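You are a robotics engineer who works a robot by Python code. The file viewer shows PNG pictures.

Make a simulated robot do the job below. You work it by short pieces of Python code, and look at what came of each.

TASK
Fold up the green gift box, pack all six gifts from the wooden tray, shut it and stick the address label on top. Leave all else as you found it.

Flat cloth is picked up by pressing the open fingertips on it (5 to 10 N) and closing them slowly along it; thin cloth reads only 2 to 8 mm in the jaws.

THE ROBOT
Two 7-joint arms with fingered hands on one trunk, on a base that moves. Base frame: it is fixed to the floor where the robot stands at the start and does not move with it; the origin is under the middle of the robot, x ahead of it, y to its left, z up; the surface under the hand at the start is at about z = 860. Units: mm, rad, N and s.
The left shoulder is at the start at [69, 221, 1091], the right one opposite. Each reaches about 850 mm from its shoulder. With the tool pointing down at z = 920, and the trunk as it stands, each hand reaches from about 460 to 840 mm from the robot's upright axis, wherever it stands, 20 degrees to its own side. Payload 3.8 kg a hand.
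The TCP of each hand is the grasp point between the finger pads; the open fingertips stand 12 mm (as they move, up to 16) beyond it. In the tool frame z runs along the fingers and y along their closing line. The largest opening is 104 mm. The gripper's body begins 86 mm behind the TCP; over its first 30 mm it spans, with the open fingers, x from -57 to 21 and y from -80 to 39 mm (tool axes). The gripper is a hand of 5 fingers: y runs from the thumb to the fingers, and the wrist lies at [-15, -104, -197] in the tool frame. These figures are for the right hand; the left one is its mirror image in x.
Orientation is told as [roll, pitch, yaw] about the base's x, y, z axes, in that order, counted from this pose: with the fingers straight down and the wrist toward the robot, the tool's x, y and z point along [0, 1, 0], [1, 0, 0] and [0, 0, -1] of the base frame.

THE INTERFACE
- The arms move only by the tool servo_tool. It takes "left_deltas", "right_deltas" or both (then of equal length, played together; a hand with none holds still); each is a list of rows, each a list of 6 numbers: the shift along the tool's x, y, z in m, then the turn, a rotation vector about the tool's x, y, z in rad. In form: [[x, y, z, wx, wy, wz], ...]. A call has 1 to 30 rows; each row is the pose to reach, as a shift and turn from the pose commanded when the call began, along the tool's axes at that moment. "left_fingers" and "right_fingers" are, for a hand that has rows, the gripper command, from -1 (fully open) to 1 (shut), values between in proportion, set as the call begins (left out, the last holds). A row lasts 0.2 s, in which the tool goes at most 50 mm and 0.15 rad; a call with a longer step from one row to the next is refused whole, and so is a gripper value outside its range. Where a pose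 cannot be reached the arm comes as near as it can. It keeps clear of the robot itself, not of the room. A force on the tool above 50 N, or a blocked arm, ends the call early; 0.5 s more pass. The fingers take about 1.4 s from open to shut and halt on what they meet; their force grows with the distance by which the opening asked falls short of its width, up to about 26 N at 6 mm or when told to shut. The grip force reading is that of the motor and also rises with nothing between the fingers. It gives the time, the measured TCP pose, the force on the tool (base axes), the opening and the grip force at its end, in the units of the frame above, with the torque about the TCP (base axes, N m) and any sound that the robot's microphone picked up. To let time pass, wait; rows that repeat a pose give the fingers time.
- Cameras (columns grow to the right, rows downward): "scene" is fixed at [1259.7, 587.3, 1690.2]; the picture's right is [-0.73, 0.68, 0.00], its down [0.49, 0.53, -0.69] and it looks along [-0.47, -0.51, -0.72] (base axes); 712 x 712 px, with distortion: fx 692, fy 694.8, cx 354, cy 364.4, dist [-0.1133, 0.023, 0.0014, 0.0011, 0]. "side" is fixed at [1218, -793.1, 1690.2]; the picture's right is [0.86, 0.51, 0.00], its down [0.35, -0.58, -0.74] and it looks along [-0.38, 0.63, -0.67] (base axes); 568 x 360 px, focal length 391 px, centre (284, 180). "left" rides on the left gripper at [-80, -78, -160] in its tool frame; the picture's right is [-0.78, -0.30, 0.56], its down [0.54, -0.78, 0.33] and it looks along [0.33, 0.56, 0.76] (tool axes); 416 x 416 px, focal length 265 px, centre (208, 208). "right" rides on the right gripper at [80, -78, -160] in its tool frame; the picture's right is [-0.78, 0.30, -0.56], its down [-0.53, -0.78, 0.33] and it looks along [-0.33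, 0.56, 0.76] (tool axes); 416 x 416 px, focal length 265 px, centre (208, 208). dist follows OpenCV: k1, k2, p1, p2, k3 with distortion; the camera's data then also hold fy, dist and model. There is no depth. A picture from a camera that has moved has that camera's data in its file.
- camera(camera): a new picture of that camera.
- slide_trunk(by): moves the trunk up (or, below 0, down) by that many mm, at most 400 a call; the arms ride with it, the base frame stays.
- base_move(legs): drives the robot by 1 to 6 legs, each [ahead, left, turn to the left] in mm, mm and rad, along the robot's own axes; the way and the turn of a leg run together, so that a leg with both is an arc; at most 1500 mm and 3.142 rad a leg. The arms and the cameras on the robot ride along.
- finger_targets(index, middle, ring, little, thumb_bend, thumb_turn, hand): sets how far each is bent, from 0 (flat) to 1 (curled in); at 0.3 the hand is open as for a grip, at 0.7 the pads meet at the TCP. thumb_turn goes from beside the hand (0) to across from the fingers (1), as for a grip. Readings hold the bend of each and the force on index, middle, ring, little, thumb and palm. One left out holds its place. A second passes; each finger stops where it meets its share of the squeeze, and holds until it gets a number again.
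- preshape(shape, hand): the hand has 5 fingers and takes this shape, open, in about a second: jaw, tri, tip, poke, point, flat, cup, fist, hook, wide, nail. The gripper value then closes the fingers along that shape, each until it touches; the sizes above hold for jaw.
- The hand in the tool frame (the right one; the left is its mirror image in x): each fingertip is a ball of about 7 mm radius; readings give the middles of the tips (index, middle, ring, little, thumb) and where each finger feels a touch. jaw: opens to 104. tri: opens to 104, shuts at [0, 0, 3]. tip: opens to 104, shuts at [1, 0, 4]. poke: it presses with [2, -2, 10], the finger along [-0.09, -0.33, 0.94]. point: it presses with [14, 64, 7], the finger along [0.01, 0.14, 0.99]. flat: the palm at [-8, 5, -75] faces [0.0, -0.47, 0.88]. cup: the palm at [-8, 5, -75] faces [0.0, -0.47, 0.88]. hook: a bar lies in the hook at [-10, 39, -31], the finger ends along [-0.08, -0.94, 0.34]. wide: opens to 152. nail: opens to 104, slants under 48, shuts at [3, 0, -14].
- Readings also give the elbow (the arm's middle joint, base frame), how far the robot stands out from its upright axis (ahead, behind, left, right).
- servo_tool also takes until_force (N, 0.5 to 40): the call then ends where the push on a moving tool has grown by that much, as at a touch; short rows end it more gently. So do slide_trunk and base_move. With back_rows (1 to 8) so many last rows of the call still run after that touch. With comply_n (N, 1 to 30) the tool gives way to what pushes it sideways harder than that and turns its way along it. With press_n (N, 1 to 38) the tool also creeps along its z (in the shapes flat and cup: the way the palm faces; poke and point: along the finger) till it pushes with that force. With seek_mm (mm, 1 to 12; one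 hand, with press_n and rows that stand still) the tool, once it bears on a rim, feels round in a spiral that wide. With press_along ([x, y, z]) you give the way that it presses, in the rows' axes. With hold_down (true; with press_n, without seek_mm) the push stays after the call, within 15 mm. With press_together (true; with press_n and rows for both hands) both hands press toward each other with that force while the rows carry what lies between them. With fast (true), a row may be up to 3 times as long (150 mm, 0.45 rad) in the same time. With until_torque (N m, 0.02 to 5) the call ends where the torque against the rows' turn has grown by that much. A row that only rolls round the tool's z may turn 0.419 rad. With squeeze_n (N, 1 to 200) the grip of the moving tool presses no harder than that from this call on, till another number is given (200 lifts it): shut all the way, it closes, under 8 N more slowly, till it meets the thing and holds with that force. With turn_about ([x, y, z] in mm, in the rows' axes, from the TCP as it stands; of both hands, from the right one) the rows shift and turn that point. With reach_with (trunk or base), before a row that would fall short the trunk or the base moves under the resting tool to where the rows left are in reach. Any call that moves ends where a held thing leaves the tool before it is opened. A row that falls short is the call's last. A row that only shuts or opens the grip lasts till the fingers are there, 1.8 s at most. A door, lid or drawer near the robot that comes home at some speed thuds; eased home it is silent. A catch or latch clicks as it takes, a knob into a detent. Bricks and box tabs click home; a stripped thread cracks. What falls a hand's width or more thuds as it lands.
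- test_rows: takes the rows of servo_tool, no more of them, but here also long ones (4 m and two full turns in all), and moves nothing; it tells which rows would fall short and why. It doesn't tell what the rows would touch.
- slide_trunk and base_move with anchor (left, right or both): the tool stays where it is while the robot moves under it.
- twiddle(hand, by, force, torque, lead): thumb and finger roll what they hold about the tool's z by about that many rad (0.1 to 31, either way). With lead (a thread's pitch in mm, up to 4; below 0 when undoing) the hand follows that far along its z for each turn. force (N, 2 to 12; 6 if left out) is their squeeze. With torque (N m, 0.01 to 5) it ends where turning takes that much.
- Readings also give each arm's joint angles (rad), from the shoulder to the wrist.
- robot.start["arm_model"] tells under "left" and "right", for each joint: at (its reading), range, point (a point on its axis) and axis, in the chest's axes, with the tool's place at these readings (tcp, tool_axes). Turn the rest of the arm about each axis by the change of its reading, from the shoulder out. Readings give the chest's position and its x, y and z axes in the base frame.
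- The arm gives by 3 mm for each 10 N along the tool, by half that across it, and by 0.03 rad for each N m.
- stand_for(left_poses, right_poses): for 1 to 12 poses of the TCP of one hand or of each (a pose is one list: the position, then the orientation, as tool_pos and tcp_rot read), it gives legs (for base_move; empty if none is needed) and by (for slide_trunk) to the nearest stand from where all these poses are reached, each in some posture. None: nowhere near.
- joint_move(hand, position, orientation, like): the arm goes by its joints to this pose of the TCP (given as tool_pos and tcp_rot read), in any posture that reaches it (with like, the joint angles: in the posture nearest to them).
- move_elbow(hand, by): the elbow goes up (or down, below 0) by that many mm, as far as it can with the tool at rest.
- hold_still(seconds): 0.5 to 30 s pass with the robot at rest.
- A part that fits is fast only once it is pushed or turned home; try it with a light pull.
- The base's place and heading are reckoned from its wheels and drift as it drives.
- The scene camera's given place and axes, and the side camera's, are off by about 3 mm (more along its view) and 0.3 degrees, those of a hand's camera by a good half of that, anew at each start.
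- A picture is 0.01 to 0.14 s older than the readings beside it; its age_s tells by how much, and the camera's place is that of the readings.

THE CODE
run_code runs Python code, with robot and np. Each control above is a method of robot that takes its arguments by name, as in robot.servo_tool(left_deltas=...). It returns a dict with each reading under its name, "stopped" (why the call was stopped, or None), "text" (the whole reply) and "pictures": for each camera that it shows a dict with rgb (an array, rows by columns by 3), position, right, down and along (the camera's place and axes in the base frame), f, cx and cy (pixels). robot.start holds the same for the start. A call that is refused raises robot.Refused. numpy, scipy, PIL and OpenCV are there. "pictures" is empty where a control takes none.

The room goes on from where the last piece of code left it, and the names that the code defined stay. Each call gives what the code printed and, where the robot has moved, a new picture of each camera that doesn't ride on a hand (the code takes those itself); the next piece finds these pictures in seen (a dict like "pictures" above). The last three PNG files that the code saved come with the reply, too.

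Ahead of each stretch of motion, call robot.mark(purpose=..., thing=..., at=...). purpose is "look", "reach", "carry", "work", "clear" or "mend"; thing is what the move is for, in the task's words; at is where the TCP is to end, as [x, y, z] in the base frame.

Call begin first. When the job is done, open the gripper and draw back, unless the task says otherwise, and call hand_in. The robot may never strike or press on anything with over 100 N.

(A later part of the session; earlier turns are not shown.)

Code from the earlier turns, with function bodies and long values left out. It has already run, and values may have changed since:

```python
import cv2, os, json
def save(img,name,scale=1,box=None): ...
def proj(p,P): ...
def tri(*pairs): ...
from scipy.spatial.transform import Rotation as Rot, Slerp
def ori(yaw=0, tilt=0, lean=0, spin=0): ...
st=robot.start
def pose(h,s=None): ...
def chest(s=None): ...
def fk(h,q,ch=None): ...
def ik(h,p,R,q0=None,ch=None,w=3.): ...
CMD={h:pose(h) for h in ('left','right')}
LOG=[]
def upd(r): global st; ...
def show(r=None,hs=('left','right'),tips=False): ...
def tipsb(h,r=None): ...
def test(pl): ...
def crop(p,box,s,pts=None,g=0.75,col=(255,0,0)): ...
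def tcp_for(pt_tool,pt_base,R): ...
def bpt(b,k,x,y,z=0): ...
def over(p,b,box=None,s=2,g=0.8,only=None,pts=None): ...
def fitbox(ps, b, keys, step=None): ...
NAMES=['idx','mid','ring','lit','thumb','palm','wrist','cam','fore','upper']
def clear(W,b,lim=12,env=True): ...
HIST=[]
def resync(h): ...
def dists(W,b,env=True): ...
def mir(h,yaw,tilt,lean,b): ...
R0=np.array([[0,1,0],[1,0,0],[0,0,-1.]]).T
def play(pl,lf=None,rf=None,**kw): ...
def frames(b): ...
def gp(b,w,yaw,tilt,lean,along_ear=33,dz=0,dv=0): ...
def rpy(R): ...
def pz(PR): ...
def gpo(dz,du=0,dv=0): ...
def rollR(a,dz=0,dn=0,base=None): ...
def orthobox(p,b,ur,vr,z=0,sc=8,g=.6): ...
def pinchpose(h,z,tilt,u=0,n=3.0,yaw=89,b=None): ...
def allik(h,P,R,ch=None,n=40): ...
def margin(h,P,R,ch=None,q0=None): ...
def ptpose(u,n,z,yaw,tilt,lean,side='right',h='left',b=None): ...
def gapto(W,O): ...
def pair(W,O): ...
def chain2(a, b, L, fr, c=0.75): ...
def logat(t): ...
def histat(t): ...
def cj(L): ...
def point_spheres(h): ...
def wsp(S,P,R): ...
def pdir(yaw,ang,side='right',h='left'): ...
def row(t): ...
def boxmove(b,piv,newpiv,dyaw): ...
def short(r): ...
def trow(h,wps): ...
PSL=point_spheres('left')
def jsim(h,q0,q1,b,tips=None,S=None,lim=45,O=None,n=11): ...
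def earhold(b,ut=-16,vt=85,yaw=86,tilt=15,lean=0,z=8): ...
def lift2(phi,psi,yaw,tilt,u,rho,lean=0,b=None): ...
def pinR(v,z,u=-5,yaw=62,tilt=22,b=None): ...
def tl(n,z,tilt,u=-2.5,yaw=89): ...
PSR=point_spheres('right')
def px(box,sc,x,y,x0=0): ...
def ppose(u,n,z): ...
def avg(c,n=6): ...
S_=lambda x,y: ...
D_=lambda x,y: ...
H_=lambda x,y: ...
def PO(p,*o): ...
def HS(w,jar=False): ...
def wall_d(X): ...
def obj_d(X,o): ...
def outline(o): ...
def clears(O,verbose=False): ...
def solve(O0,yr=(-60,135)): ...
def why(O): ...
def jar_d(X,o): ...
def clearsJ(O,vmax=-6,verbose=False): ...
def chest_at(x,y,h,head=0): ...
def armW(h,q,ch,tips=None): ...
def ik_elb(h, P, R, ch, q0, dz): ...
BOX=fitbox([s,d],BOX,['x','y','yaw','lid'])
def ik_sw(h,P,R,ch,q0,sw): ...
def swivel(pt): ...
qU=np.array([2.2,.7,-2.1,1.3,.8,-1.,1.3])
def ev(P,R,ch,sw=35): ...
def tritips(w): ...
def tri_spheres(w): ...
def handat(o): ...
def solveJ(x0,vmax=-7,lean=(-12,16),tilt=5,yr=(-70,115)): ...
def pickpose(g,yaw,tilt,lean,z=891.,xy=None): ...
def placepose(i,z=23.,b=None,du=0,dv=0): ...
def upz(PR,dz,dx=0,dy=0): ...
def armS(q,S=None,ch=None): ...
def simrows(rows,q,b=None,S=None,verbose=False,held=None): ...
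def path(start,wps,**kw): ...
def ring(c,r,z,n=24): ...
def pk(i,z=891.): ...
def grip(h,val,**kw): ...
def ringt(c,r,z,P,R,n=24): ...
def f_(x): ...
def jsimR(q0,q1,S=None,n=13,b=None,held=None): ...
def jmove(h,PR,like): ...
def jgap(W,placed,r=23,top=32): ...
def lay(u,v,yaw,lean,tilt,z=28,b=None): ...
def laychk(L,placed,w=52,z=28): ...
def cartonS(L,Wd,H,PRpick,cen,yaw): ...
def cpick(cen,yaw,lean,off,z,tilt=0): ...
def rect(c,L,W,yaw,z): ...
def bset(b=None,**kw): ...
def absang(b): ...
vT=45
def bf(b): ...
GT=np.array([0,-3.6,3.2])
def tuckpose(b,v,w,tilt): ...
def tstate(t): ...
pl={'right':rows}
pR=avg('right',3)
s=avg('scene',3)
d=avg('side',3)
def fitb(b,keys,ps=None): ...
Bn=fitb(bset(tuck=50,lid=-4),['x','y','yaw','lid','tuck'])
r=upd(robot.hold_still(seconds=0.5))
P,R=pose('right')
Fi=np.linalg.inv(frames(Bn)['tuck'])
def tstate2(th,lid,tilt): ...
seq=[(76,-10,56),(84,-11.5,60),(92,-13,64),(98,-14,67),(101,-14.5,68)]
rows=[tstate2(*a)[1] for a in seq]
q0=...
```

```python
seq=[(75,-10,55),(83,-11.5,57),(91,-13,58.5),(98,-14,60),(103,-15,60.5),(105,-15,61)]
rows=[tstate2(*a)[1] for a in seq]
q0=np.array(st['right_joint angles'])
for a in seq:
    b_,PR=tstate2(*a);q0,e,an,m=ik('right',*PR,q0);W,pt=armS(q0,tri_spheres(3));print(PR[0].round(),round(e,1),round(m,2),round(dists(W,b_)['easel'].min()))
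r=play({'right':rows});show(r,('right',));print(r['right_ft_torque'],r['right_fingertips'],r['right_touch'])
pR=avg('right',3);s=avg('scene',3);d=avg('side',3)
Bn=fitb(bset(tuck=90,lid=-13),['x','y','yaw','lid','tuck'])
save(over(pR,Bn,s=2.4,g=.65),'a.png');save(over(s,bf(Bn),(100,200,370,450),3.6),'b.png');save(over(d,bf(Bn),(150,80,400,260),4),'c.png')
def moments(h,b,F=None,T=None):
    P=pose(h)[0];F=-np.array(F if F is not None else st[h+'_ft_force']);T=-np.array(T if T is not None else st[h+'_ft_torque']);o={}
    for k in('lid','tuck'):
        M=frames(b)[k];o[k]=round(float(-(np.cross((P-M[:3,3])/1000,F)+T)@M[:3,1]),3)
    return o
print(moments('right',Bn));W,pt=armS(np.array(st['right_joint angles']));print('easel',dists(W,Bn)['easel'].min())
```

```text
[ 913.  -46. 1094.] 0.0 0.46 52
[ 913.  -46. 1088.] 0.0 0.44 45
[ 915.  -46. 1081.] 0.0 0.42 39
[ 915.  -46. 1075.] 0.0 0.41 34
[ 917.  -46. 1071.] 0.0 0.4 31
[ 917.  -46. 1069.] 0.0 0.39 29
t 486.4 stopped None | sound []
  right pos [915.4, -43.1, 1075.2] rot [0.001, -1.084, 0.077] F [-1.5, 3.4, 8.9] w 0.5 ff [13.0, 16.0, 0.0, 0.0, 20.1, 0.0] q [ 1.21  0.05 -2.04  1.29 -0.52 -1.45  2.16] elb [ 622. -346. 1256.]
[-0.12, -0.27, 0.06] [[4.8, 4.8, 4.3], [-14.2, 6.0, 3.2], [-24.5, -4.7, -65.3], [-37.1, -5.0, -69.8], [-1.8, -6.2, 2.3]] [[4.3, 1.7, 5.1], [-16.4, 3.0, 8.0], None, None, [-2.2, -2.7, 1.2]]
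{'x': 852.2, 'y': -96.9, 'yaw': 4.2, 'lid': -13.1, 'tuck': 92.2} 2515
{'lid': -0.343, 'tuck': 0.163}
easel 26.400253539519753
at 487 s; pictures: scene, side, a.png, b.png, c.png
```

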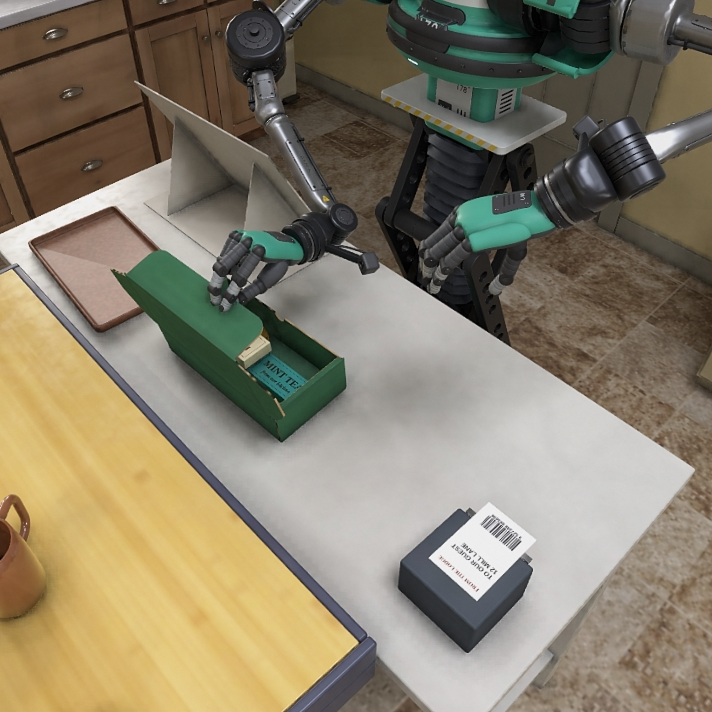

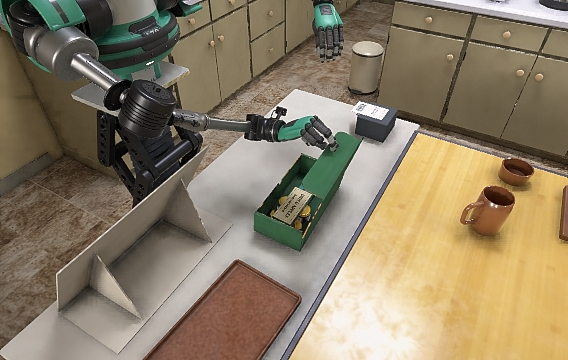

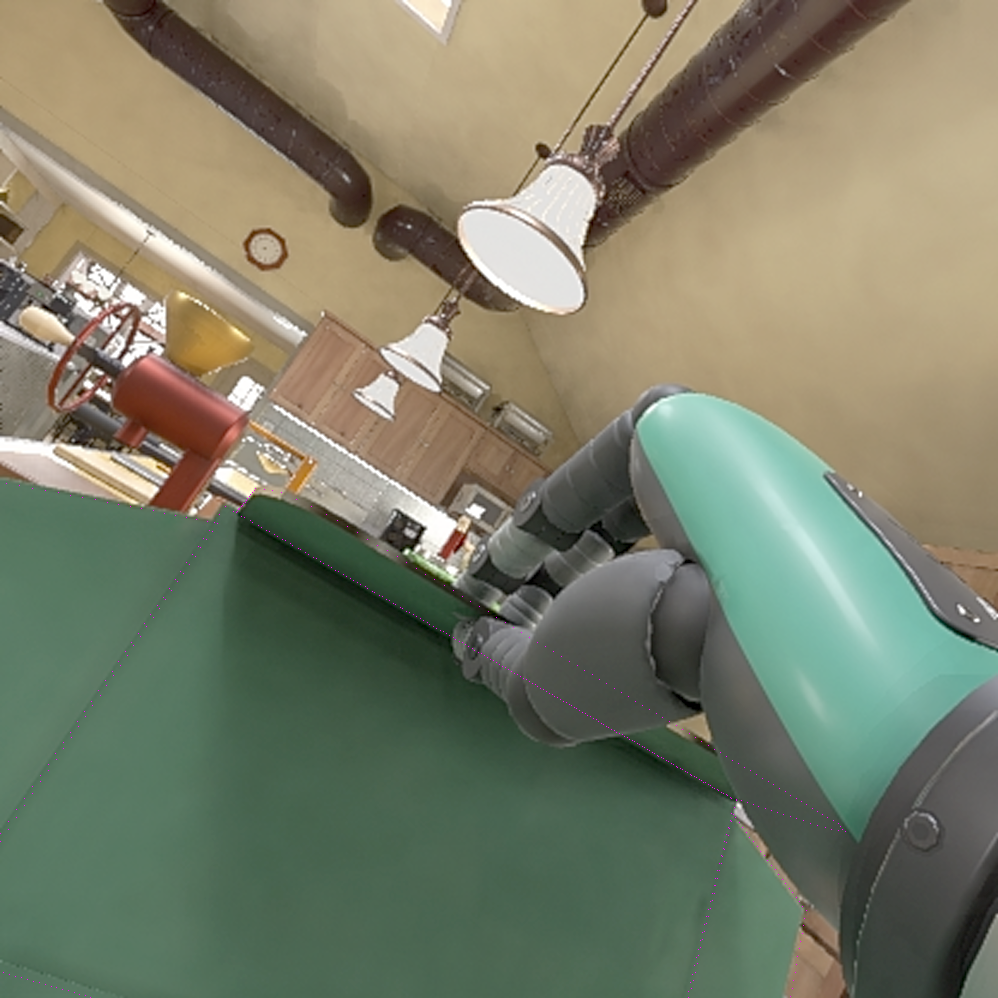

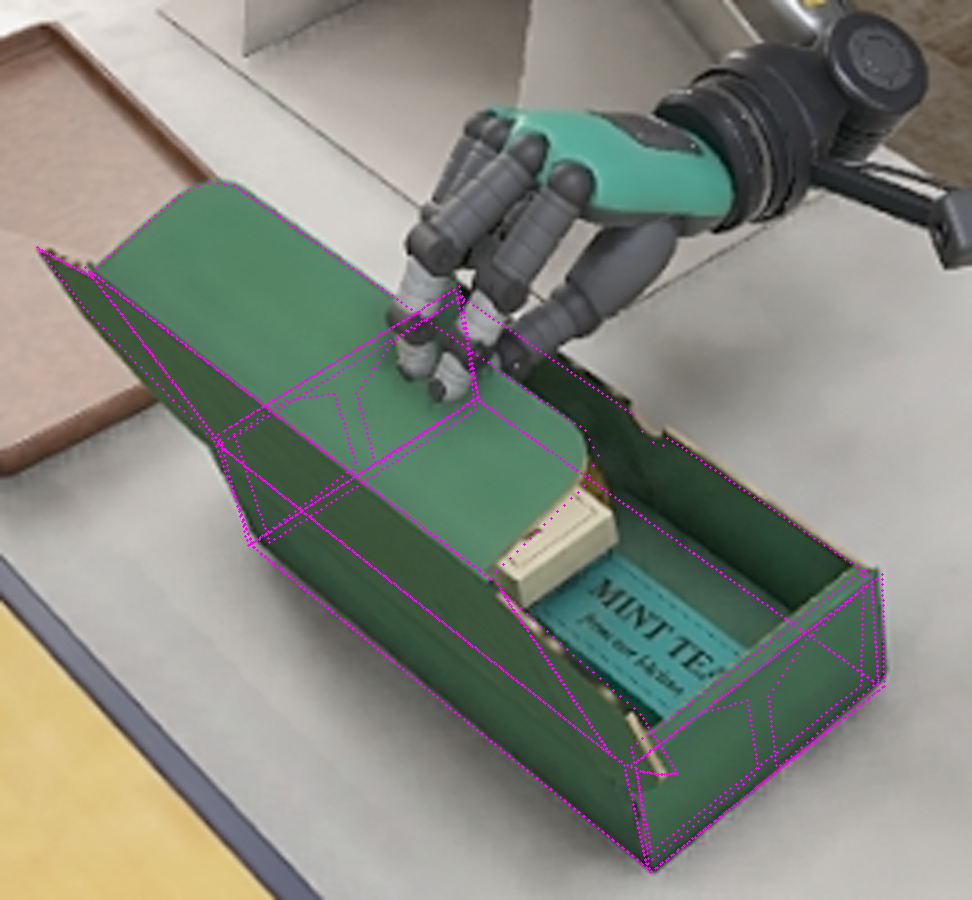

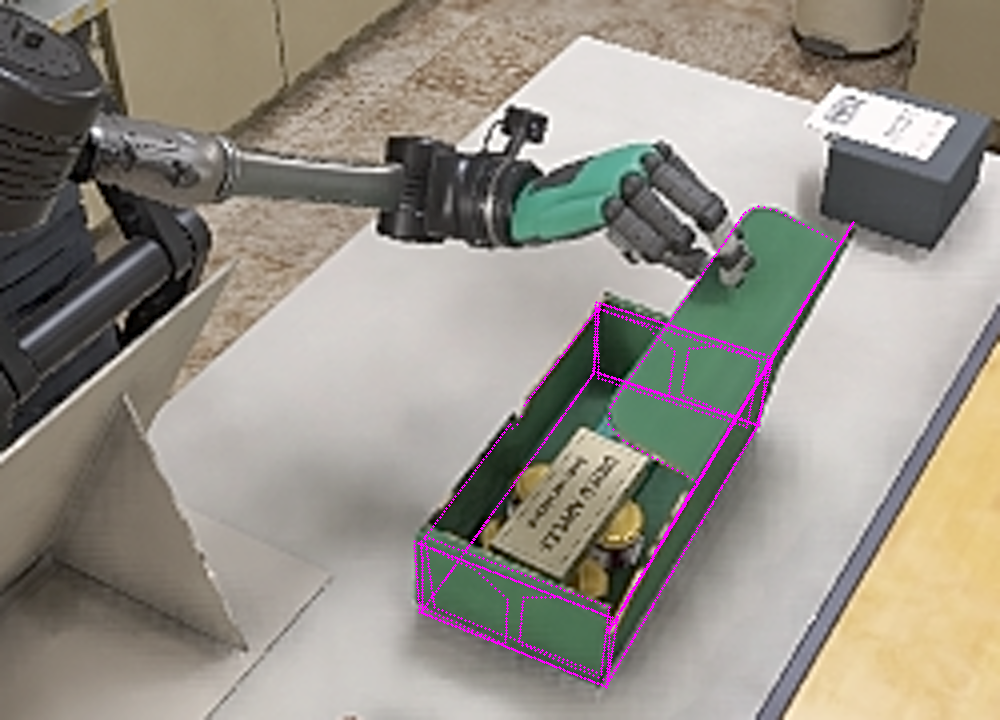

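```python
seq=[(101,-11,60),(92,-7,58),(81,-4,55),(70,-2,52),(62,-1,49),(59,-1,48)]
rows=[tstate2(*a)[1] for a in seq]
r=play({'right':rows});show(r,('right',));print(r['right_ft_torque'],r['right_fingertips'],r['right_touch'])
pR=avg('right',3);s=avg('scene',3);d=avg('side',3)
Bn=fitb(bset(tuck=58,lid=-1),['x','y','yaw','lid','tuck'])
save(over(pR,Bn,s=2.4,g=.65),'a.png');save(over(s,bf(Bn),(100,200,370,450),3.6),'b.png');save(over(d,bf(Bn),(150,80,400,260),4),'c.png')
print(moments('right',Bn))
for L in LOG:
    if 't' in L and L['t']<165 and 'left_ft_force' in L:
        a,b_=np.array(L['left_ft_force']),np.array(L['right_ft_force'])
        if max(np.linalg.norm(a),np.linalg.norm(b_))>1.6:print(L['t'],'L',np.round(L['left_tool_pos']),a,'R',np.round(L['right_tool_pos']),b_)
```

```text
t 488.1 stopped None | sound []
  right pos [897.3, -46.7, 1103.0] rot [0.001, -0.838, 0.07] F [-1.1, 1.4, 1.1] w 0.1 ff [11.5, 10.6, 0.0, 0.1, 20.3, 0.1] q [ 1.31  0.17 -1.92  1.57 -0.25 -1.4   1.94] elb [ 632. -376. 1287.]
[0.01, -0.03, -0.02] [[4.8, 4.8, 4.3], [-8.3, 5.1, 4.0], [-24.5, -4.7, -65.3], [-37.1, -5.0, -69.8], [-0.1, -6.4, 2.5]] [[5.3, 1.5, 4.3], [-7.5, 1.3, 3.8], None, None, [-0.2, -1.9, 1.5]]
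{'x': 851.1, 'y': -96.1, 'yaw': 3.6, 'lid': -0.9, 'tuck': 53.9} 1762
{'lid': -0.17, 'tuck': -0.024}
19.1 L [404. 265. 867.] [0.1 0.2 0.2] R [632.  87. 872.] [ 2.8 -2.9  7.5]
20.8 L [403. 266. 867.] [-0.6 -0.1  0.2] R [697.  19. 869.] [-1.9  1.3  8.4]
23.9 L [404. 266. 868.] [ 0.  -1.3 -0.1] R [712.  14. 839.] [-1.4 -0.4  6.2]
27.0 L [405. 266. 868.] [-0.2  0.5  0.1] R [586.  78. 839.] [1.5 0.  6.6]
31.2 L [477. 260. 862.] [2.5 0.3 2.6] R [596.  87. 911.] [-0.4 -0.2  0.1]
33.1 L [427. 253. 864.] [ 1.2 -0.7  2.7] R [596.  87. 911.] [ 0.7  0.8 -0.7]
34.6 L [427. 253. 864.] [ 4.1 -0.5  1.9] R [594.  87. 905.] [-2.  -0.7 11. ]
38.0 L [458. 252. 958.] [-2.7  1.3 -0.2] R [595.  89. 908.] [ 2.6  1.2 12.7]
40.5 L [ 549.  252. 1033.] [-1.9 -0.1 -0.2] R [594.  89. 906.] [ 2.9  0.7 12.4]
42.5 L [492. 258. 988.] [-0.5  0.1  0.1] R [594.  87. 904.] [ 3.7 -0.7  7.4]
43.8 L [491. 259. 989.] [-1.5 -0.5 -0.5] R [594.  88. 905.] [ 2.9 -0.8 10.5]
48.3 L [427. 250. 866.] [-1.7  1.8  5.4] R [482. 101. 911.] [-0.5  1.1 -0.5]
49.8 L [426. 250. 866.] [1.  0.9 5.3] R [484. 104. 899.] [-3.4  0.  13.9]
52.7 L [451. 244. 913.] [-3.7  1.9 -3.7] R [487. 102. 898.] [ 3.  -1.3 14.5]
55.4 L [525. 244. 909.] [-5.7  1.9  2.3] R [486. 103. 899.] [ 2.2  1.3 13.4]
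57.3 L [516. 254. 910.] [-1.9  1.5 -1.6] R [487. 102. 898.] [ 2.8  0.1 13. ]
59.0 L [516. 253. 910.] [-2.3  1.5 -0.8] R [488. 103. 901.] [ 1.7  0.1 15.6]
61.7 L [485. 243. 910.] [ 2.  -0.7  9.3] R [508.  50. 904.] [ 0.9  0.1 -0.3]
64.3 L [517. 246. 894.] [-0.1 -0.1  1.6] R [508.  51. 904.] [-0.6  1.1  0.4]
70.2 L [483. 248. 912.] [ 2.   0.6 -4. ] R [517. 110. 885.] [-4.8 -2.3 15. ]
71.5 L [484. 244. 913.] [ 0.3 -0.1  0.3] R [520. 110. 883.] [ 1.6  2.1 10.3]
74.6 L [548. 234. 914.] [-12.6   3.9  21.6] R [517. 111. 882.] [3.2 1.3 8.3]
77.3 L [474. 230. 948.] [-0.6  0.  -0.9] R [520. 110. 883.] [ 2.3  0.  11.7]
85.3 L [508. 232. 861.] [-4.4  3.2 17.9] R [827.   4. 966.] [-0.4  0.6 -0.2]
89.4 L [508. 231. 860.] [-3.8  3.8 18.6] R [ 681.    2. 1030.] [ 1.9  0.5 -0.9]
94.4 L [508. 231. 860.] [-3.3  3.1 17.8] R [ 723.  -62. 1024.] [ 0.  -0.2  0.1]
104.3 L [ 715.  158. 1043.] [ 0.2 -1.1 -0.4] R [536.  30. 876.] [-3.8 -2.1 10.3]
106.8 L [ 603.  148. 1102.] [ 0.1  0.  -0.6] R [537.  32. 876.] [ 0.6 -0.1 12.2]
112.3 L [ 568.  145. 1104.] [ 2.1  0.7 13.3] R [537.  32. 876.] [ 1.5 -0.7  8.7]
123.2 L [ 687.  148. 1095.] [ 0.  -0.9  1.7] R [534. -31. 963.] [0.1 0.2 0.6]
128.4 L [ 616.  173. 1101.] [ 0.6  0.1 10.7] R [662. -32. 895.] [-0.6  0.2  0. ]
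131.0 L [ 615.  172. 1100.] [-0.2  1.6 16.1] R [550.   6. 891.] [-0.2 -1.  -0.3]
134.2 L [ 615.  172. 1100.] [ 0.4  0.6 15.5] R [545. -31. 894.] [-0.8 -0.2 -0.3]
140.3 L [ 615.  172. 1100.] [ 1.2  0.8 15.6] R [492. -35. 899.] [ 0.1 -0.2 -0.5]
143.1 L [ 666.  169. 1097.] [2.2 2.4 8.6] R [431. -85. 772.] [ 1.   0.3 -0.9]
149.1 L [ 666.  169. 1096.] [2.6 2.  8.9] R [479. -87. 915.] [-0.9 -0.6 -0.7]
155.7 L [ 640.  170. 1100.] [ 1.   0.4 13.9] R [510. -36. 942.] [ 1.  -1.2  0.8]
160.1 L [ 640.  170. 1100.] [ 1.7  0.4 11.6] R [510. -36. 942.] [-0.3 -1.5 -0.9]
162.2 L [ 617.  173. 1101.] [ 1.4  2.9 14.4] R [531.  12. 926.] [ 0.4 -3.1  3.3]
164.3 L [ 614.  172. 1099.] [ 1.7  6.4 12.6] R [532.  14. 931.] [ -5.7 -18.3  44. ]
at 488 s; pictures: scene, side, a.png, b.png, c.png
```

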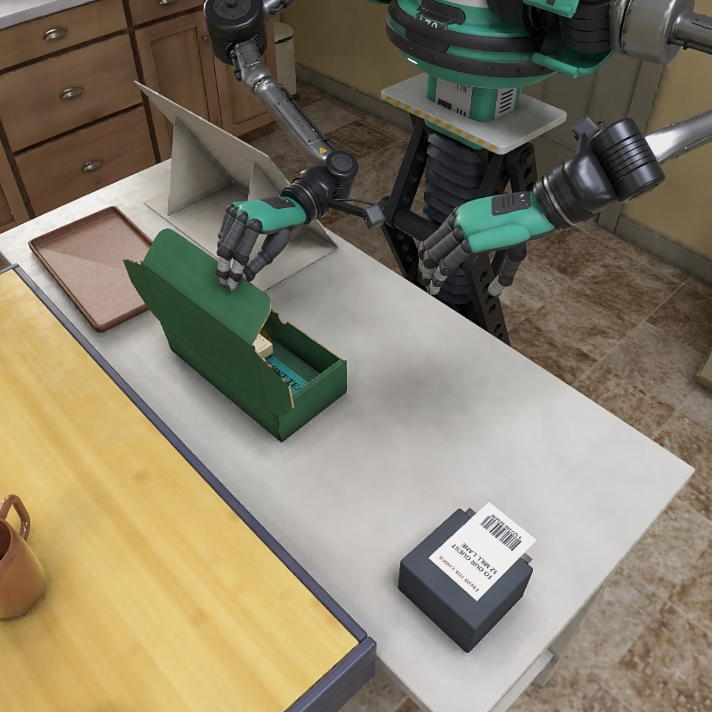

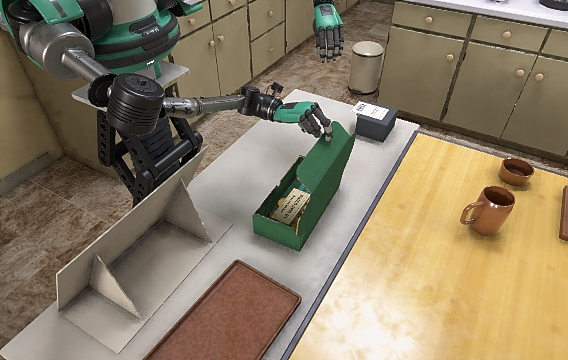

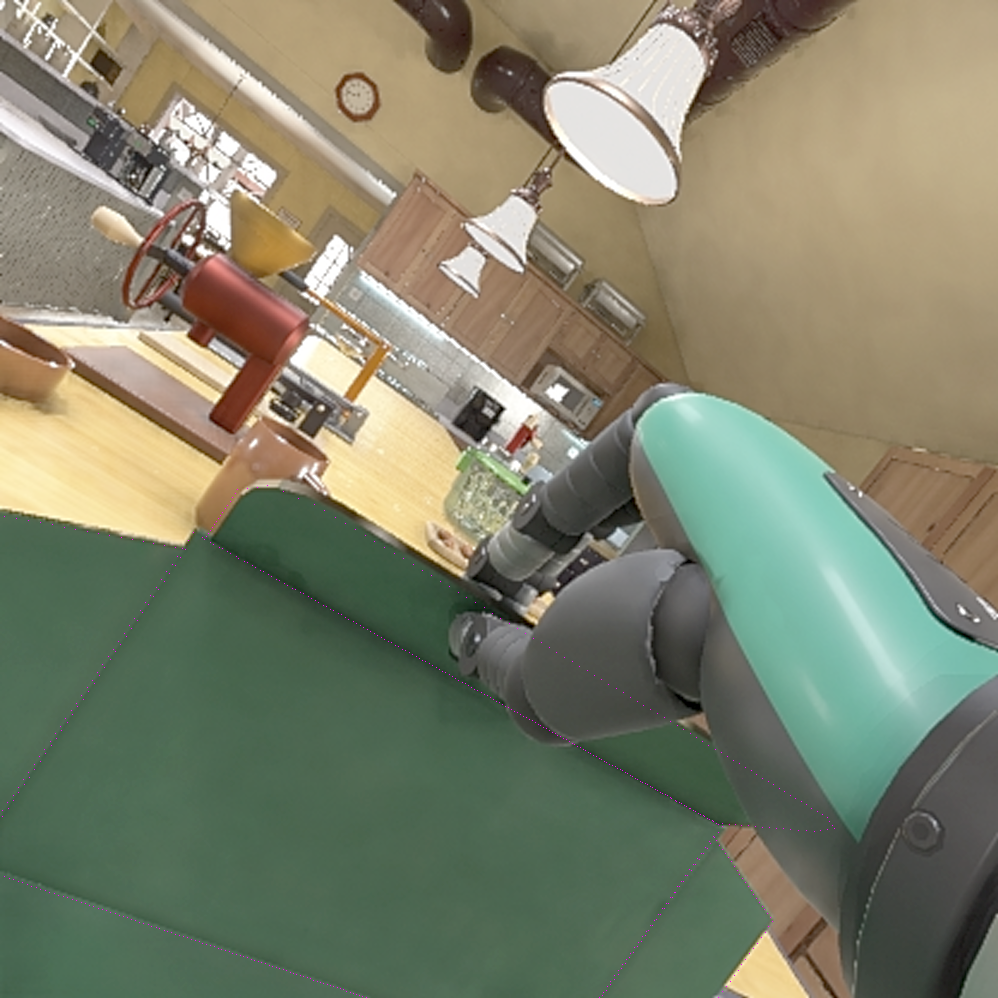

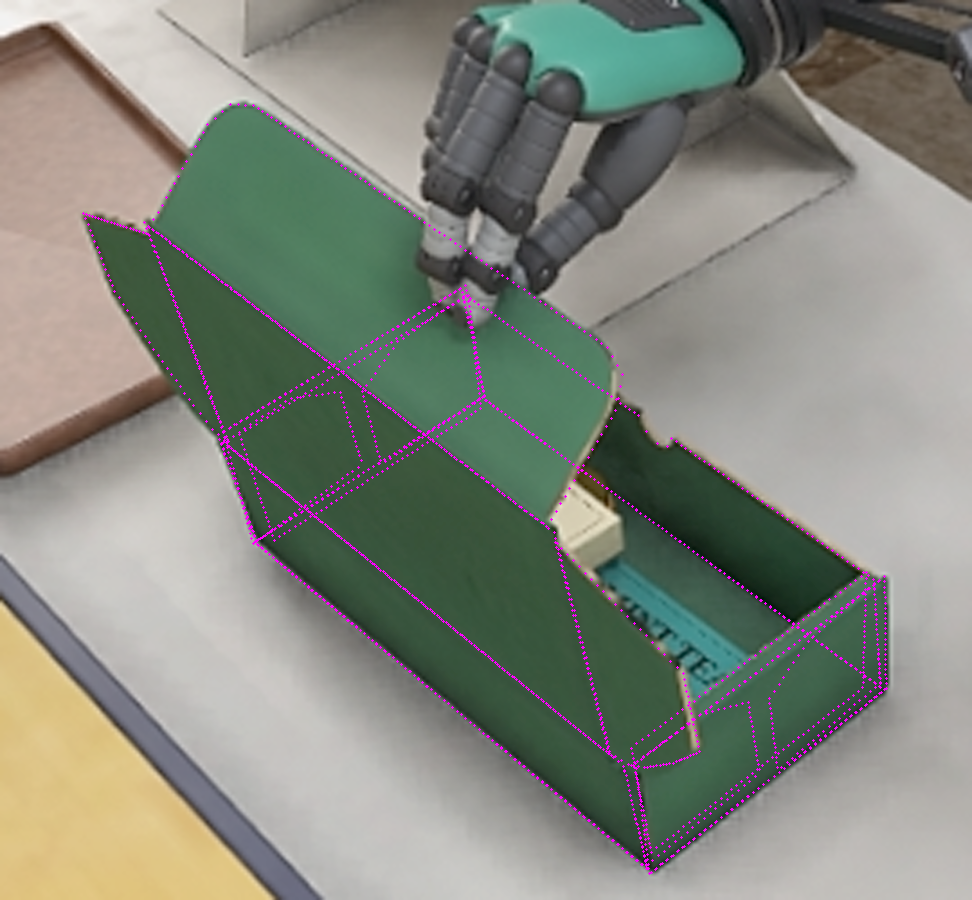

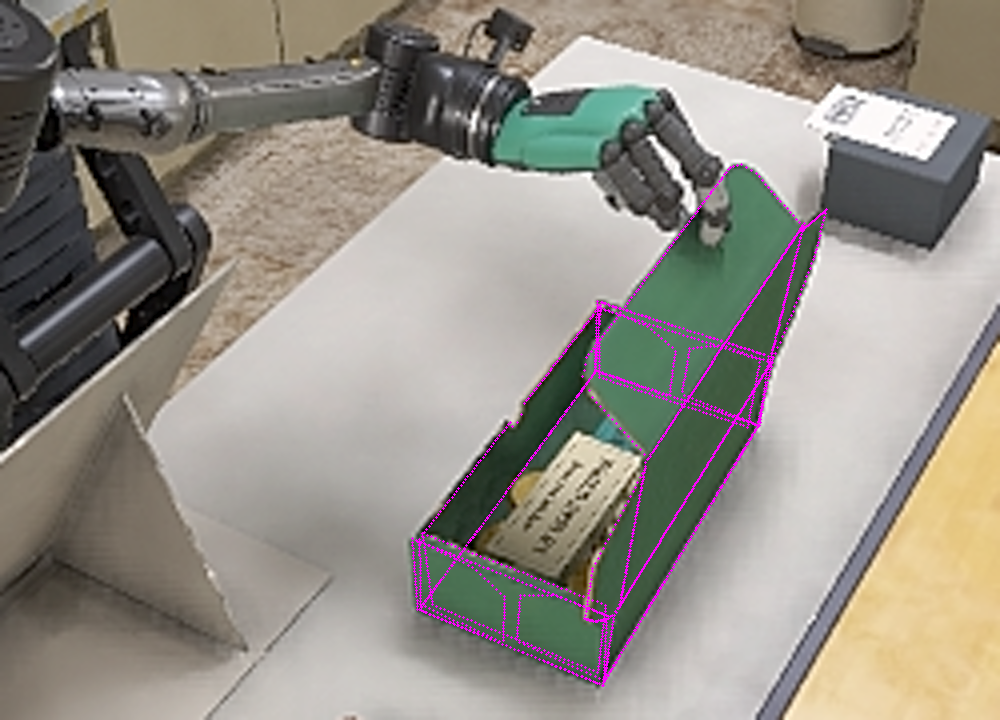

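```python
BOX.update(x=854.0,y=-95.8,yaw=3.7,lid=-0.9,tuck=54)
for L in LOG:
    for h in('left','right'):
        if L.get(h+'_shape')=='point' and max(L[h+'_finger forces'])<.3: PT=(h,L[h+'_fingertips'],L[h+'_bend'])
print(PT)
print(sorted({L.get(h+'_shape') for L in LOG for h in('left','right') if L.get(h+'_shape')}))
print(PSR.shape,PSL.shape,NAMES)
for i in range(5):print(NAMES[i],PSR[PSR[:,4]==i][::5,:4].round().tolist())
```

```text
('right', [[14.1, 62.1, 0.1], [-9.2, -6.5, -58.2], [-24.6, -10.4, -62.9], [-37.1, -10.2, -67.0], [18.2, 30.7, -27.1]], [0.29, 1.0, 1.0, 1.0, 0.98, 0.87])
['fingers', 'flat', 'jaw', 'point', 'tri', 'wide']
(273, 5) (273, 5) ['idx', 'mid', 'ring', 'lit', 'thumb', 'palm', 'wrist', 'cam', 'fore', 'upper']
idx [[14.0, 30.0, -78.0, 9.0], [14.0, 42.0, -60.0, 9.0], [14.0, 54.0, -41.0, 9.0], [14.0, 61.0, -22.0, 8.0]]
mid [[-8.0, 31.0, -78.0, 10.0], [-8.0, 28.0, -62.0, 10.0], [-9.0, 25.0, -46.0, 9.0], [-9.0, 22.0, -29.0, 9.0], [-10.0, 8.0, -33.0, 8.0], [-10.0, -6.0, -36.0, 8.0]]
ring [[-29.0, 27.0, -77.0, 10.0], [-28.0, 22.0, -61.0, 10.0], [-27.0, 18.0, -45.0, 9.0], [-27.0, 14.0, -33.0, 9.0], [-25.0, -2.0, -39.0, 8.0], [-25.0, -11.0, -47.0, 7.0]]
lit [[-48.0, 17.0, -74.0, 10.0], [-45.0, 13.0, -58.0, 10.0], [-42.0, 9.0, -42.0, 9.0], [-38.0, -2.0, -42.0, 8.0], [-35.0, -12.0, -50.0, 7.0]]
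thumb [[8.0, -28.0, -96.0, 15.0], [16.0, -19.0, -85.0, 15.0], [23.0, -10.0, -74.0, 14.0], [30.0, -2.0, -62.0, 14.0], [31.0, 9.0, -52.0, 11.0], [30.0, 20.0, -42.0, 9.0], [21.0, 31.0, -29.0, 8.0]]
at 488 s; pictures: none, as the robot has not moved
```

```python
PTP={'right':np.array([14,62.5,.3]),'left':np.array([-14,62.5,.3])};PS={'right':PSR,'left':PSL}
def armW(h,q,S):
    P,R,pt=fk(h,q);W=wsp(S,P,R)
    E=[(*(pt[5]*(1-t)+pt[3]*t),42 if t<.15 else (55 if t>.88 else 30),8) for t in np.linspace(0,1,25)]+[(*(pt[1]*(1-t)+pt[3]*t),45,9) for t in np.linspace(0.3,1,12)]
    return np.vstack([W,E]),pt
def wingpose(h,b,w,hh,yaw,tilt,lean,n=-9.3):
    k='wl' if h=='left' else 'wr';R=mir(h,yaw,tilt,lean,b);return tcp_for(PTP[h],bpt(b,k,w,-hh if h=='left' else hh,n),R),R
def wori(al):
    t=np.clip(al/90,0,1.1);return (-25-50*t,-18-15*t,0+6*t)
def wstate(h,al,lid=None,w=50,hh=78,b=None):
    b_=dict(b or BOX);b_['wl' if h=='left' else 'wr']=al
    if lid is not None:b_['lid']=lid
    return b_,wingpose(h,b_,w,hh,*wori(al))
WRnow,_=armW('right',np.array(st['right_joint angles']),tri_spheres(2))
qs={}
for h in('left','right'):
    q=np.array(st['left_joint angles']) if h=='left' else ik_sw('right',*wstate('right',0)[1],chest(),qU,25)[0]
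    for al,lid in[(0,-1),(20,-1),(45,-1),(70,-1),(92,-1),(92,15),(92,30),(92,45),(92,52)]:
        b_,PR=wstate(h,al,lid);q,e,a,m=ik(h,*PR,q);W,pt=armW(h,q,PS[h]);qs[h,al,lid]=(q,W)
        print(h,al,lid,PR[0].round(),round(e,1),round(m,2),q.round(2),'reach',round(np.linalg.norm(pt[5]-pt[1])),'easel',round(dists(W,b_)['easel'].min()),'gap',round(gapto(W,WRnow if h=='left' else qs['left',92,lid][1])),clear(W,b_,14))
```

```text
left 0 -1 [ 874.   72. 1030.] 0.0 0.26 [ 1.8   0.6  -2.27  1.47  1.47 -0.96  1.44] reach 499 easel 304 gap 19 idx-wl:0 thumb-wl:2 thumb-tuck:5
left 20 -1 [ 861.   61. 1035.] 0.0 0.28 [ 1.81  0.61 -2.26  1.5   1.52 -1.02  1.62] reach 494 easel 315 gap 31 idx-wl:2 thumb-wl:2 thumb-tuck:5
left 45 -1 [ 850.   41. 1040.] 0.0 0.3 [ 1.82  0.61 -2.24  1.54  1.58 -1.06  1.85] reach 488 easel 309 gap 42 thumb-tuck:0 thumb-wl:2 idx-wl:3
left 70 -1 [ 846.   17. 1045.] 0.0 0.32 [ 1.82  0.6  -2.22  1.56  1.63 -1.07  2.1 ] reach 483 easel 292 gap 38 thumb-tuck:-5 thumb-wl:1 idx-wl:3
left 92 -1 [ 850.   -6. 1049.] 0.0 0.34 [ 1.81  0.57 -2.2   1.56  1.66 -1.05  2.33] reach 482 easel 277 gap 24 thumb-tuck:-8 thumb-wl:2 idx-wl:3
left 92 15 [ 829.   -7. 1034.] 0.0 0.31 [ 1.81  0.59 -2.23  1.64  1.61 -1.02  2.4 ] reach 466 easel 263 gap 22 thumb-tuck:-11 thumb-wl:-2 idx-wl:3 palm-tuck:13
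left 92 30 [ 814.   -8. 1015.] 0.0 0.28 [ 1.79  0.6  -2.25  1.69  1.56 -0.98  2.46] reach 457 easel 253 gap 16 thumb-tuck:-11 thumb-wl:-6 mid-tuck:-5 idx-wl:3 thumb-lid:5 ring-tuck:7
left 92 45 [804.  -9. 993.] 0.0 0.26 [ 1.75  0.59 -2.27  1.7   1.51 -0.94  2.5 ] reach 455 easel 245 gap 2 thumb-lid:-11 ring-tuck:-8 mid-tuck:-7 thumb-tuck:-7 thumb-wl:-6 lit-tuck:-3 idx-wl:3 mid-wl:11
left 92 52 [802.  -9. 982.] 0.0 0.25 [ 1.73  0.58 -2.28  1.69  1.5  -0.92  2.52] reach 457 easel 243 gap -3 thumb-lid:-10 lit-tuck:-8 ring-tuck:-8 mid-tuck:-7 thumb-wl:-6 thumb-tuck:1 idx-wl:3 idx-sl:5 idx-ol:8
right 0 -1 [ 895. -260. 1030.] 0.0 0.44 [ 1.67  0.44 -2.1   1.31  1.44 -1.03  1.34] reach 527 easel 162 gap 140 idx-wr:0 thumb-wr:2 thumb-tuck:5
right 20 -1 [ 881. -251. 1035.] 0.0 0.45 [ 1.68  0.45 -2.08  1.35  1.49 -1.09  1.53] reach 522 easel 162 gap 141 idx-wr:2 thumb-wr:2 thumb-tuck:5
right 45 -1 [ 867. -232. 1040.] 0.0 0.47 [ 1.68  0.45 -2.06  1.38  1.54 -1.14  1.77] reach 516 easel 154 gap 144 thumb-tuck:0 thumb-wr:2 idx-wr:3
right 70 -1 [ 860. -209. 1045.] 0.0 0.5 [ 1.68  0.44 -2.04  1.41  1.58 -1.15  2.03] reach 512 easel 143 gap 149 thumb-tuck:-5 thumb-wr:1 idx-wr:3
right 92 -1 [ 861. -185. 1049.] 0.0 0.52 [ 1.67  0.42 -2.02  1.41  1.61 -1.14  2.26] reach 511 easel 134 gap 152 thumb-tuck:-8 thumb-wr:2 idx-wr:3
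right 92 15 [ 840. -187. 1034.] 0.0 0.49 [ 1.67  0.45 -2.04  1.5   1.56 -1.11  2.33] reach 494 easel 112 gap 152 thumb-tuck:-11 thumb-wr:-2 idx-wr:3 palm-tuck:13
right 92 30 [ 825. -188. 1015.] 0.0 0.47 [ 1.65  0.46 -2.07  1.55  1.52 -1.08  2.38] reach 485 easel 95 gap 152 thumb-tuck:-11 thumb-wr:-6 mid-tuck:-5 idx-wr:3 thumb-lid:5 ring-tuck:7
right 92 45 [ 816. -188.  993.] 0.0 0.44 [ 1.62  0.46 -2.09  1.56  1.48 -1.04  2.41] reach 483 easel 84 gap 152 thumb-lid:-11 ring-tuck:-8 mid-tuck:-7 thumb-tuck:-7 thumb-wr:-6 lit-tuck:-3 idx-wr:3 mid-wr:11
right 92 52 [ 813. -188.  982.] 0.0 0.43 [ 1.6   0.45 -2.1   1.55  1.47 -1.02  2.42] reach 484 easel 80 gap 152 thumb-lid:-10 lit-tuck:-8 ring-tuck:-8 mid-tuck:-7 thumb-wr:-6 thumb-tuck:1 idx-wr:3 idx-sr:5 idx-or:8
at 488 s; pictures: none, as the robot has not moved
```

```python
def nonidx(W,b_):
    D=dists(W,b_,env=False);m=W[:,4]!=0;return min(D[k][m].min() for k in D)
h='right'
for al,lids in[(0,[-1]),(45,[-1]),(93,[-1,25,50])]:
    out=[]
    for yaw in(-10,-25,-40,-55,-70,-85):
        for tilt in(-15,-25,-35,-45,-55,-65):
            for lean in(-15,0,15):
                cl=99;rc=0;es=999
                for lid in lids:
                    b_=bset(wr=al,lid=lid);PR=wingpose(h,b_,52,76,yaw,tilt,lean);W=wsp(PSR,*PR);cl=min(cl,nonidx(W,b_))
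                    wr_=PR[0]+PR[1]@np.array([-15,-104,-197.]);rc=max(rc,np.linalg.norm(wr_-np.array([351,-354,1372])))
                    if lid==lids[0]:nt=PR[1].T@frames(b_)['wr'][:3,2]
                if cl>7 and rc<600 and abs(nt[0])<.6 and nt[1]<-.4:out.append((round(cl),round(rc),yaw,tilt,lean,nt.round(2).tolist()))
    print(al,len(out));[print('  ',o) for o in sorted(out,key=lambda o:-o[0])[:14]]
```

```text
0 2
   (8, 507, -10, -15, 15, [-0.14, -0.98, 0.13])
   (7, 494, -25, -15, 15, [-0.38, -0.92, 0.05])
45 8
   (11, 495, -10, -15, -15, [0.54, -0.84, 0.01])
   (11, 596, -70, -65, 0, [-0.42, -0.44, 0.79])
   (10, 583, -55, -65, 15, [-0.15, -0.51, 0.85])
   (9, 548, -70, -65, 15, [-0.39, -0.54, 0.75])
   (7, 517, -25, -15, -15, [0.32, -0.94, 0.1])
   (7, 481, -25, -15, 0, [0.34, -0.92, 0.18])
   (7, 494, -40, -15, 0, [0.09, -0.98, 0.2])
   (7, 466, -55, -15, 15, [-0.15, -0.98, 0.15])
93 1
   (8, 543, -85, -65, 0, [0.14, -0.41, 0.9])
at 488 s; pictures: none, as the robot has not moved
```

```python
cands=[]
for i,H in enumerate(HIST):
    L=[l for l in LOG if l.get('t')==H[0] and 'right_shape' in l]
    if L:
        for h in('left','right'):
            if L[-1][h+'_shape']=='point':cands.append((i,H[0],h,L[-1]))
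print([(c_[0],c_[1],c_[2]) for c_ in cands])
def poseL(L,h): return np.array(L[h+'_tool_pos']),Rot.from_euler('xyz',L[h+'_tcp_rot']).as_matrix()@R0
def drawS(p,W,box,sc):
    im=crop(p,box,sc,g=.7)
    for x in W[::3]:
        uv=proj(p,x[None,:3])[0];rr=x[3]*p['f']/((x[:3]-np.array(p['position']))@np.array(p['along']))
        cv2.circle(im,(int((uv[0]-box[0]+.5)*sc),int((uv[1]-box[1]+.5)*sc)),int(rr*sc),(255,0,0) if x[4]==4 else (0,255,255),1)
    return im
ims=[]
for c_ in [cands[1],cands[len(cands)//2],cands[-1]]:
    i,t,h,L=c_;PR=poseL(L,h);W=wsp(PS[h],*PR);W=W[W[:,4]<5]
    row=[]
    for p in (HIST[i][1],HIST[i][3 if h=='left' else 4]):
        uv=proj(p,(PR[0]+PR[1]@np.array([0,10,-45]))[None])[0];hw=55 if p is HIST[i][1] else 110;cx_,cy_=int(np.clip(uv[0],hw,p['rgb'].shape[1]-hw)),int(np.clip(uv[1],hw,p['rgb'].shape[0]-hw))
        row.append(drawS(p,W[W[:,4]==4],(cx_-hw,cy_-hw,cx_+hw,cy_+hw),440/(2*hw)))
    ims.append(np.vstack(row))
save(np.hstack(ims),'a.png')
```

```text
[(79, 275.4, 'left'), (80, 280.5, 'left'), (81, 283.3, 'left'), (82, 286.3, 'left'), (83, 289.7, 'left'), (84, 292.7, 'left'), (85, 295.0, 'left'), (86, 295.0, 'left'), (87, 295.0, 'left'), (88, 298.7, 'left'), (105, 366.2, 'right'), (106, 369.8, 'right'), (107, 371.8, 'right'), (108, 374.4, 'right'), (109, 380.2, 'right')]
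at 488 s; pictures: a.png
```

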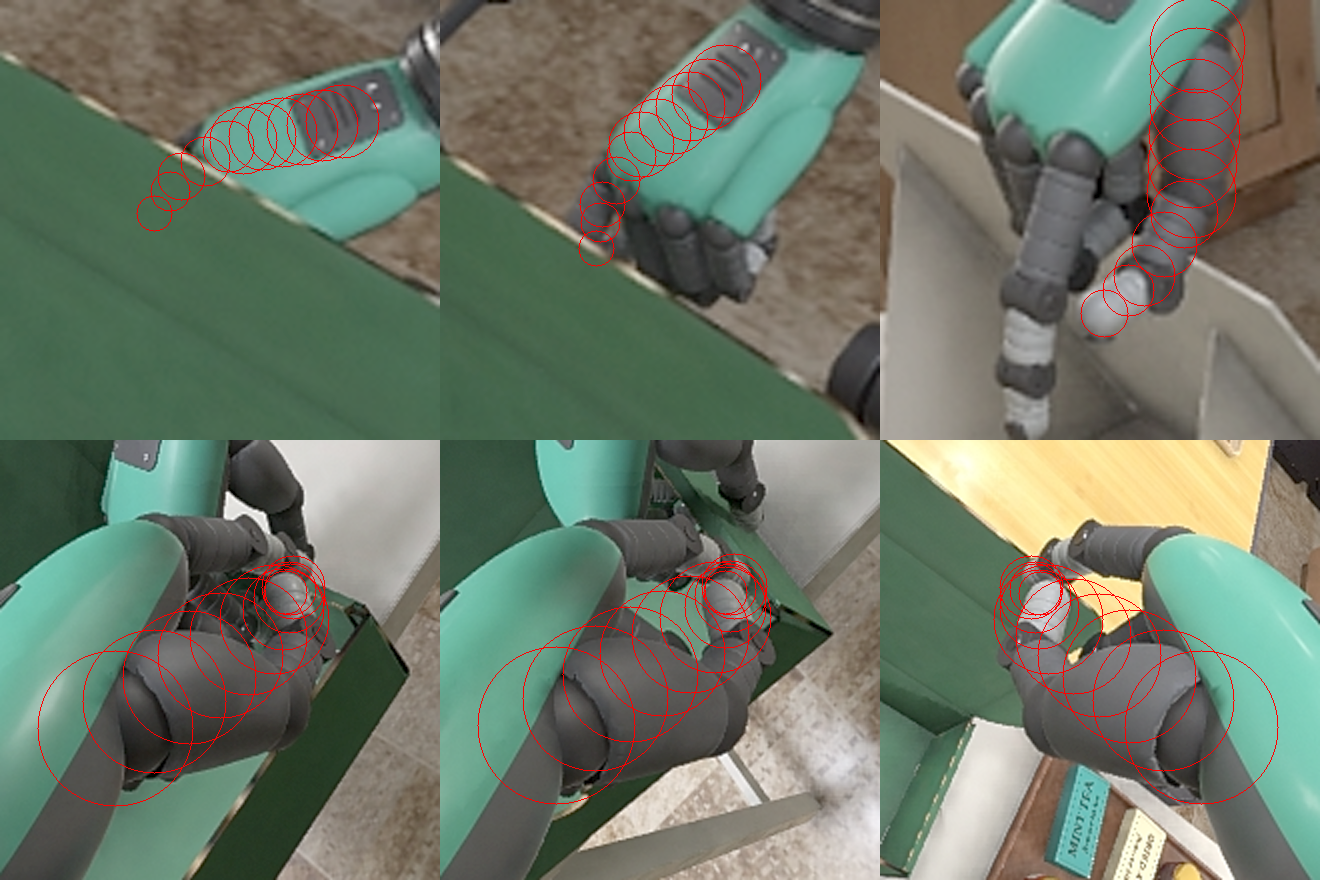

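```python
i,t,h,L=cands[-1];PR=poseL(L,h)
def cb(p,hw):
    uv=proj(p,(PR[0]+PR[1]@np.array([0,10,-45]))[None])[0];cx_,cy_=int(np.clip(uv[0],hw,p['rgb'].shape[1]-hw)),int(np.clip(uv[1],hw,p['rgb'].shape[0]-hw));return (cx_-hw,cy_-hw,cx_+hw,cy_+hw)
ps,ph=HIST[i][1],HIST[i][4];b1,b2=cb(ps,55),cb(ph,110)
for nm,a,b_ in[('tip',(1104,314),(1040,612)),('ip',(1157,283),(1032,655)),('mcp',(1188,200),(1058,722)),('mid',(1190,130),(1120,712))]:
    X,e=tri((ps,px(b1,4,a[0]-880,a[1])),(ph,px(b2,2,b_[0]-880,b_[1]-440)));print(nm,(PR[1].T@(X-PR[0])).round(1),e)
```

```text
tip [ 16.5  27.1 -25.5] [0.3, 0.3]
ip [ 17.4   6.5 -29.7] [1.4, 1.4]
mcp [  9.8 -17.2 -46.5] [0.2, 0.2]
mid [  9.7 -19.8 -71.1] [1.0, 1.0]
at 488 s; pictures: none, as the robot has not moved
```

```python
def capS(pts,rs,name):
    o=[]
    for a,b_,r0,r1 in zip(pts,pts[1:],rs,rs[1:]):
        for t in np.linspace(0,1,8):o.append((*(np.array(a)*(1-t)+np.array(b_)*t),r0*(1-t)+r1*t,name))
    return np.array(o)
PSR2=np.vstack([PSR[PSR[:,4]!=4],capS([(7,-26,-94),(10,-19,-70),(10,-17,-47),(17,6,-30),(18,30,-27)],[14,15,11.5,9.5,7.2],4)]);PSL2=PSR2*[-1,1,1,1,1]
PS={'right':PSR2,'left':PSL2}
h='right'
for al,lids in[(0,[-1]),(45,[-1]),(93,[-1,25,50])]:
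    out=[]
    for yaw in(-10,-25,-40,-55,-70,-85,-100):
        for tilt in(-15,-25,-35,-45,-55,-65,-75):
            for lean in(-15,0,15,30):
                cl=99;rc=0
                for lid in lids:
                    b_=bset(wr=al,lid=lid);PR=wingpose(h,b_,52,76,yaw,tilt,lean);W=wsp(PSR2,*PR);cl=min(cl,nonidx(W,b_))
                    wr_=PR[0]+PR[1]@np.array([-15,-104,-197.]);rc=max(rc,np.linalg.norm(wr_-np.array([351,-354,1372])))
                    if lid==lids[0]:nt=PR[1].T@frames(b_)['wr'][:3,2]
                if cl>6 and rc<605 and abs(nt[0])<.72 and nt[1]<-.3:out.append((round(cl),round(rc),yaw,tilt,lean,nt.round(2).tolist(),wr_.round().tolist()))
    print(al,len(out));[print('  ',o) for o in sorted(out,key=lambda o:-o[0])[:16]]
```

```text
0 19
   (14, 484, -25, -15, 30, [-0.32, -0.95, -0.04], [802.0, -362.0, 1197.0])
   (14, 468, -40, -15, 30, [-0.51, -0.84, -0.18], [783.0, -320.0, 1197.0])
   (13, 513, -10, -15, 30, [-0.11, -0.99, 0.1], [831.0, -399.0, 1197.0])
   (12, 467, -55, -15, 30, [-0.66, -0.68, -0.32], [776.0, -273.0, 1197.0])
   (11, 507, -10, -15, 15, [-0.14, -0.98, 0.13], [837.0, -346.0, 1227.0])
   (11, 494, -25, -15, 15, [-0.38, -0.92, 0.05], [821.0, -313.0, 1227.0])
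   (10, 514, -10, -15, 0, [-0.17, -0.97, 0.17], [844.0, -287.0, 1242.0])
   (10, 515, -25, -25, 30, [-0.32, -0.94, 0.12], [839.0, -385.0, 1210.0])
   (10, 489, -40, -25, 30, [-0.51, -0.86, -0.04], [813.0, -351.0, 1210.0])
   (10, 476, -55, -25, 30, [-0.66, -0.72, -0.2], [797.0, -311.0, 1210.0])
   (8, 532, -10, -15, -15, [-0.19, -0.96, 0.22], [850.0, -226.0, 1242.0])
   (8, 549, -10, -25, 30, [-0.11, -0.96, 0.27], [872.0, -411.0, 1210.0])
   (8, 492, -40, -15, 15, [-0.6, -0.8, -0.04], [815.0, -276.0, 1227.0])
   (7, 518, -25, -15, 0, [-0.42, -0.89, 0.15], [843.0, -257.0, 1242.0])
   (7, 519, -40, -35, 30, [-0.51, -0.85, 0.11], [846.0, -380.0, 1217.0])
   (7, 495, -55, -35, 30, [-0.66, -0.75, -0.07], [821.0, -348.0, 1217.0])
45 59
   (16, 596, -55, -75, 30, [-0.12, -0.39, 0.91], [906.0, -461.0, 1181.0])
   (14, 577, -70, -75, 15, [-0.39, -0.4, 0.83], [899.0, -432.0, 1209.0])
   (13, 600, -40, -65, 30, [0.11, -0.43, 0.9], [919.0, -443.0, 1201.0])
   (13, 447, -70, -15, 30, [-0.33, -0.94, -0.02], [742.0, -221.0, 1200.0])
   (13, 548, -70, -75, 30, [-0.33, -0.49, 0.81], [855.0, -452.0, 1181.0])
   (13, 477, -85, -15, 30, [-0.52, -0.84, -0.16], [759.0, -177.0, 1200.0])
   (12, 495, -10, -15, -15, [0.54, -0.84, 0.01], [810.0, -220.0, 1245.0])
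   (12, 431, -55, -15, 30, [-0.12, -0.99, 0.12], [737.0, -267.0, 1200.0])
   (11, 598, -25, -55, 30, [0.33, -0.44, 0.84], [923.0, -428.0, 1214.0])
   (11, 466, -55, -15, 15, [-0.15, -0.98, 0.15], [778.0, -234.0, 1230.0])
   (11, 583, -55, -65, 15, [-0.15, -0.51, 0.85], [915.0, -404.0, 1231.0])
   (11, 556, -55, -65, 30, [-0.12, -0.54, 0.83], [873.0, -438.0, 1201.0])
   (11, 596, -70, -65, 0, [-0.42, -0.44, 0.79], [933.0, -375.0, 1246.0])
   (11, 567, -85, -65, 0, [-0.64, -0.38, 0.67], [904.0, -376.0, 1246.0])
   (11, 535, -85, -75, 15, [-0.6, -0.42, 0.68], [856.0, -422.0, 1209.0])
   (11, 502, -85, -75, 30, [-0.52, -0.56, 0.64], [809.0, -430.0, 1181.0])
93 3
   (12, 437, -100, -75, 30, [-0.11, -0.31, 0.94], [700.0, -364.0, 1118.0])
   (9, 449, -85, -65, 30, [0.12, -0.35, 0.93], [722.0, -360.0, 1137.0])
   (6, 457, -70, -55, 30, [0.34, -0.36, 0.87], [735.0, -352.0, 1151.0])
at 488 s; pictures: none, as the robot has not moved
```

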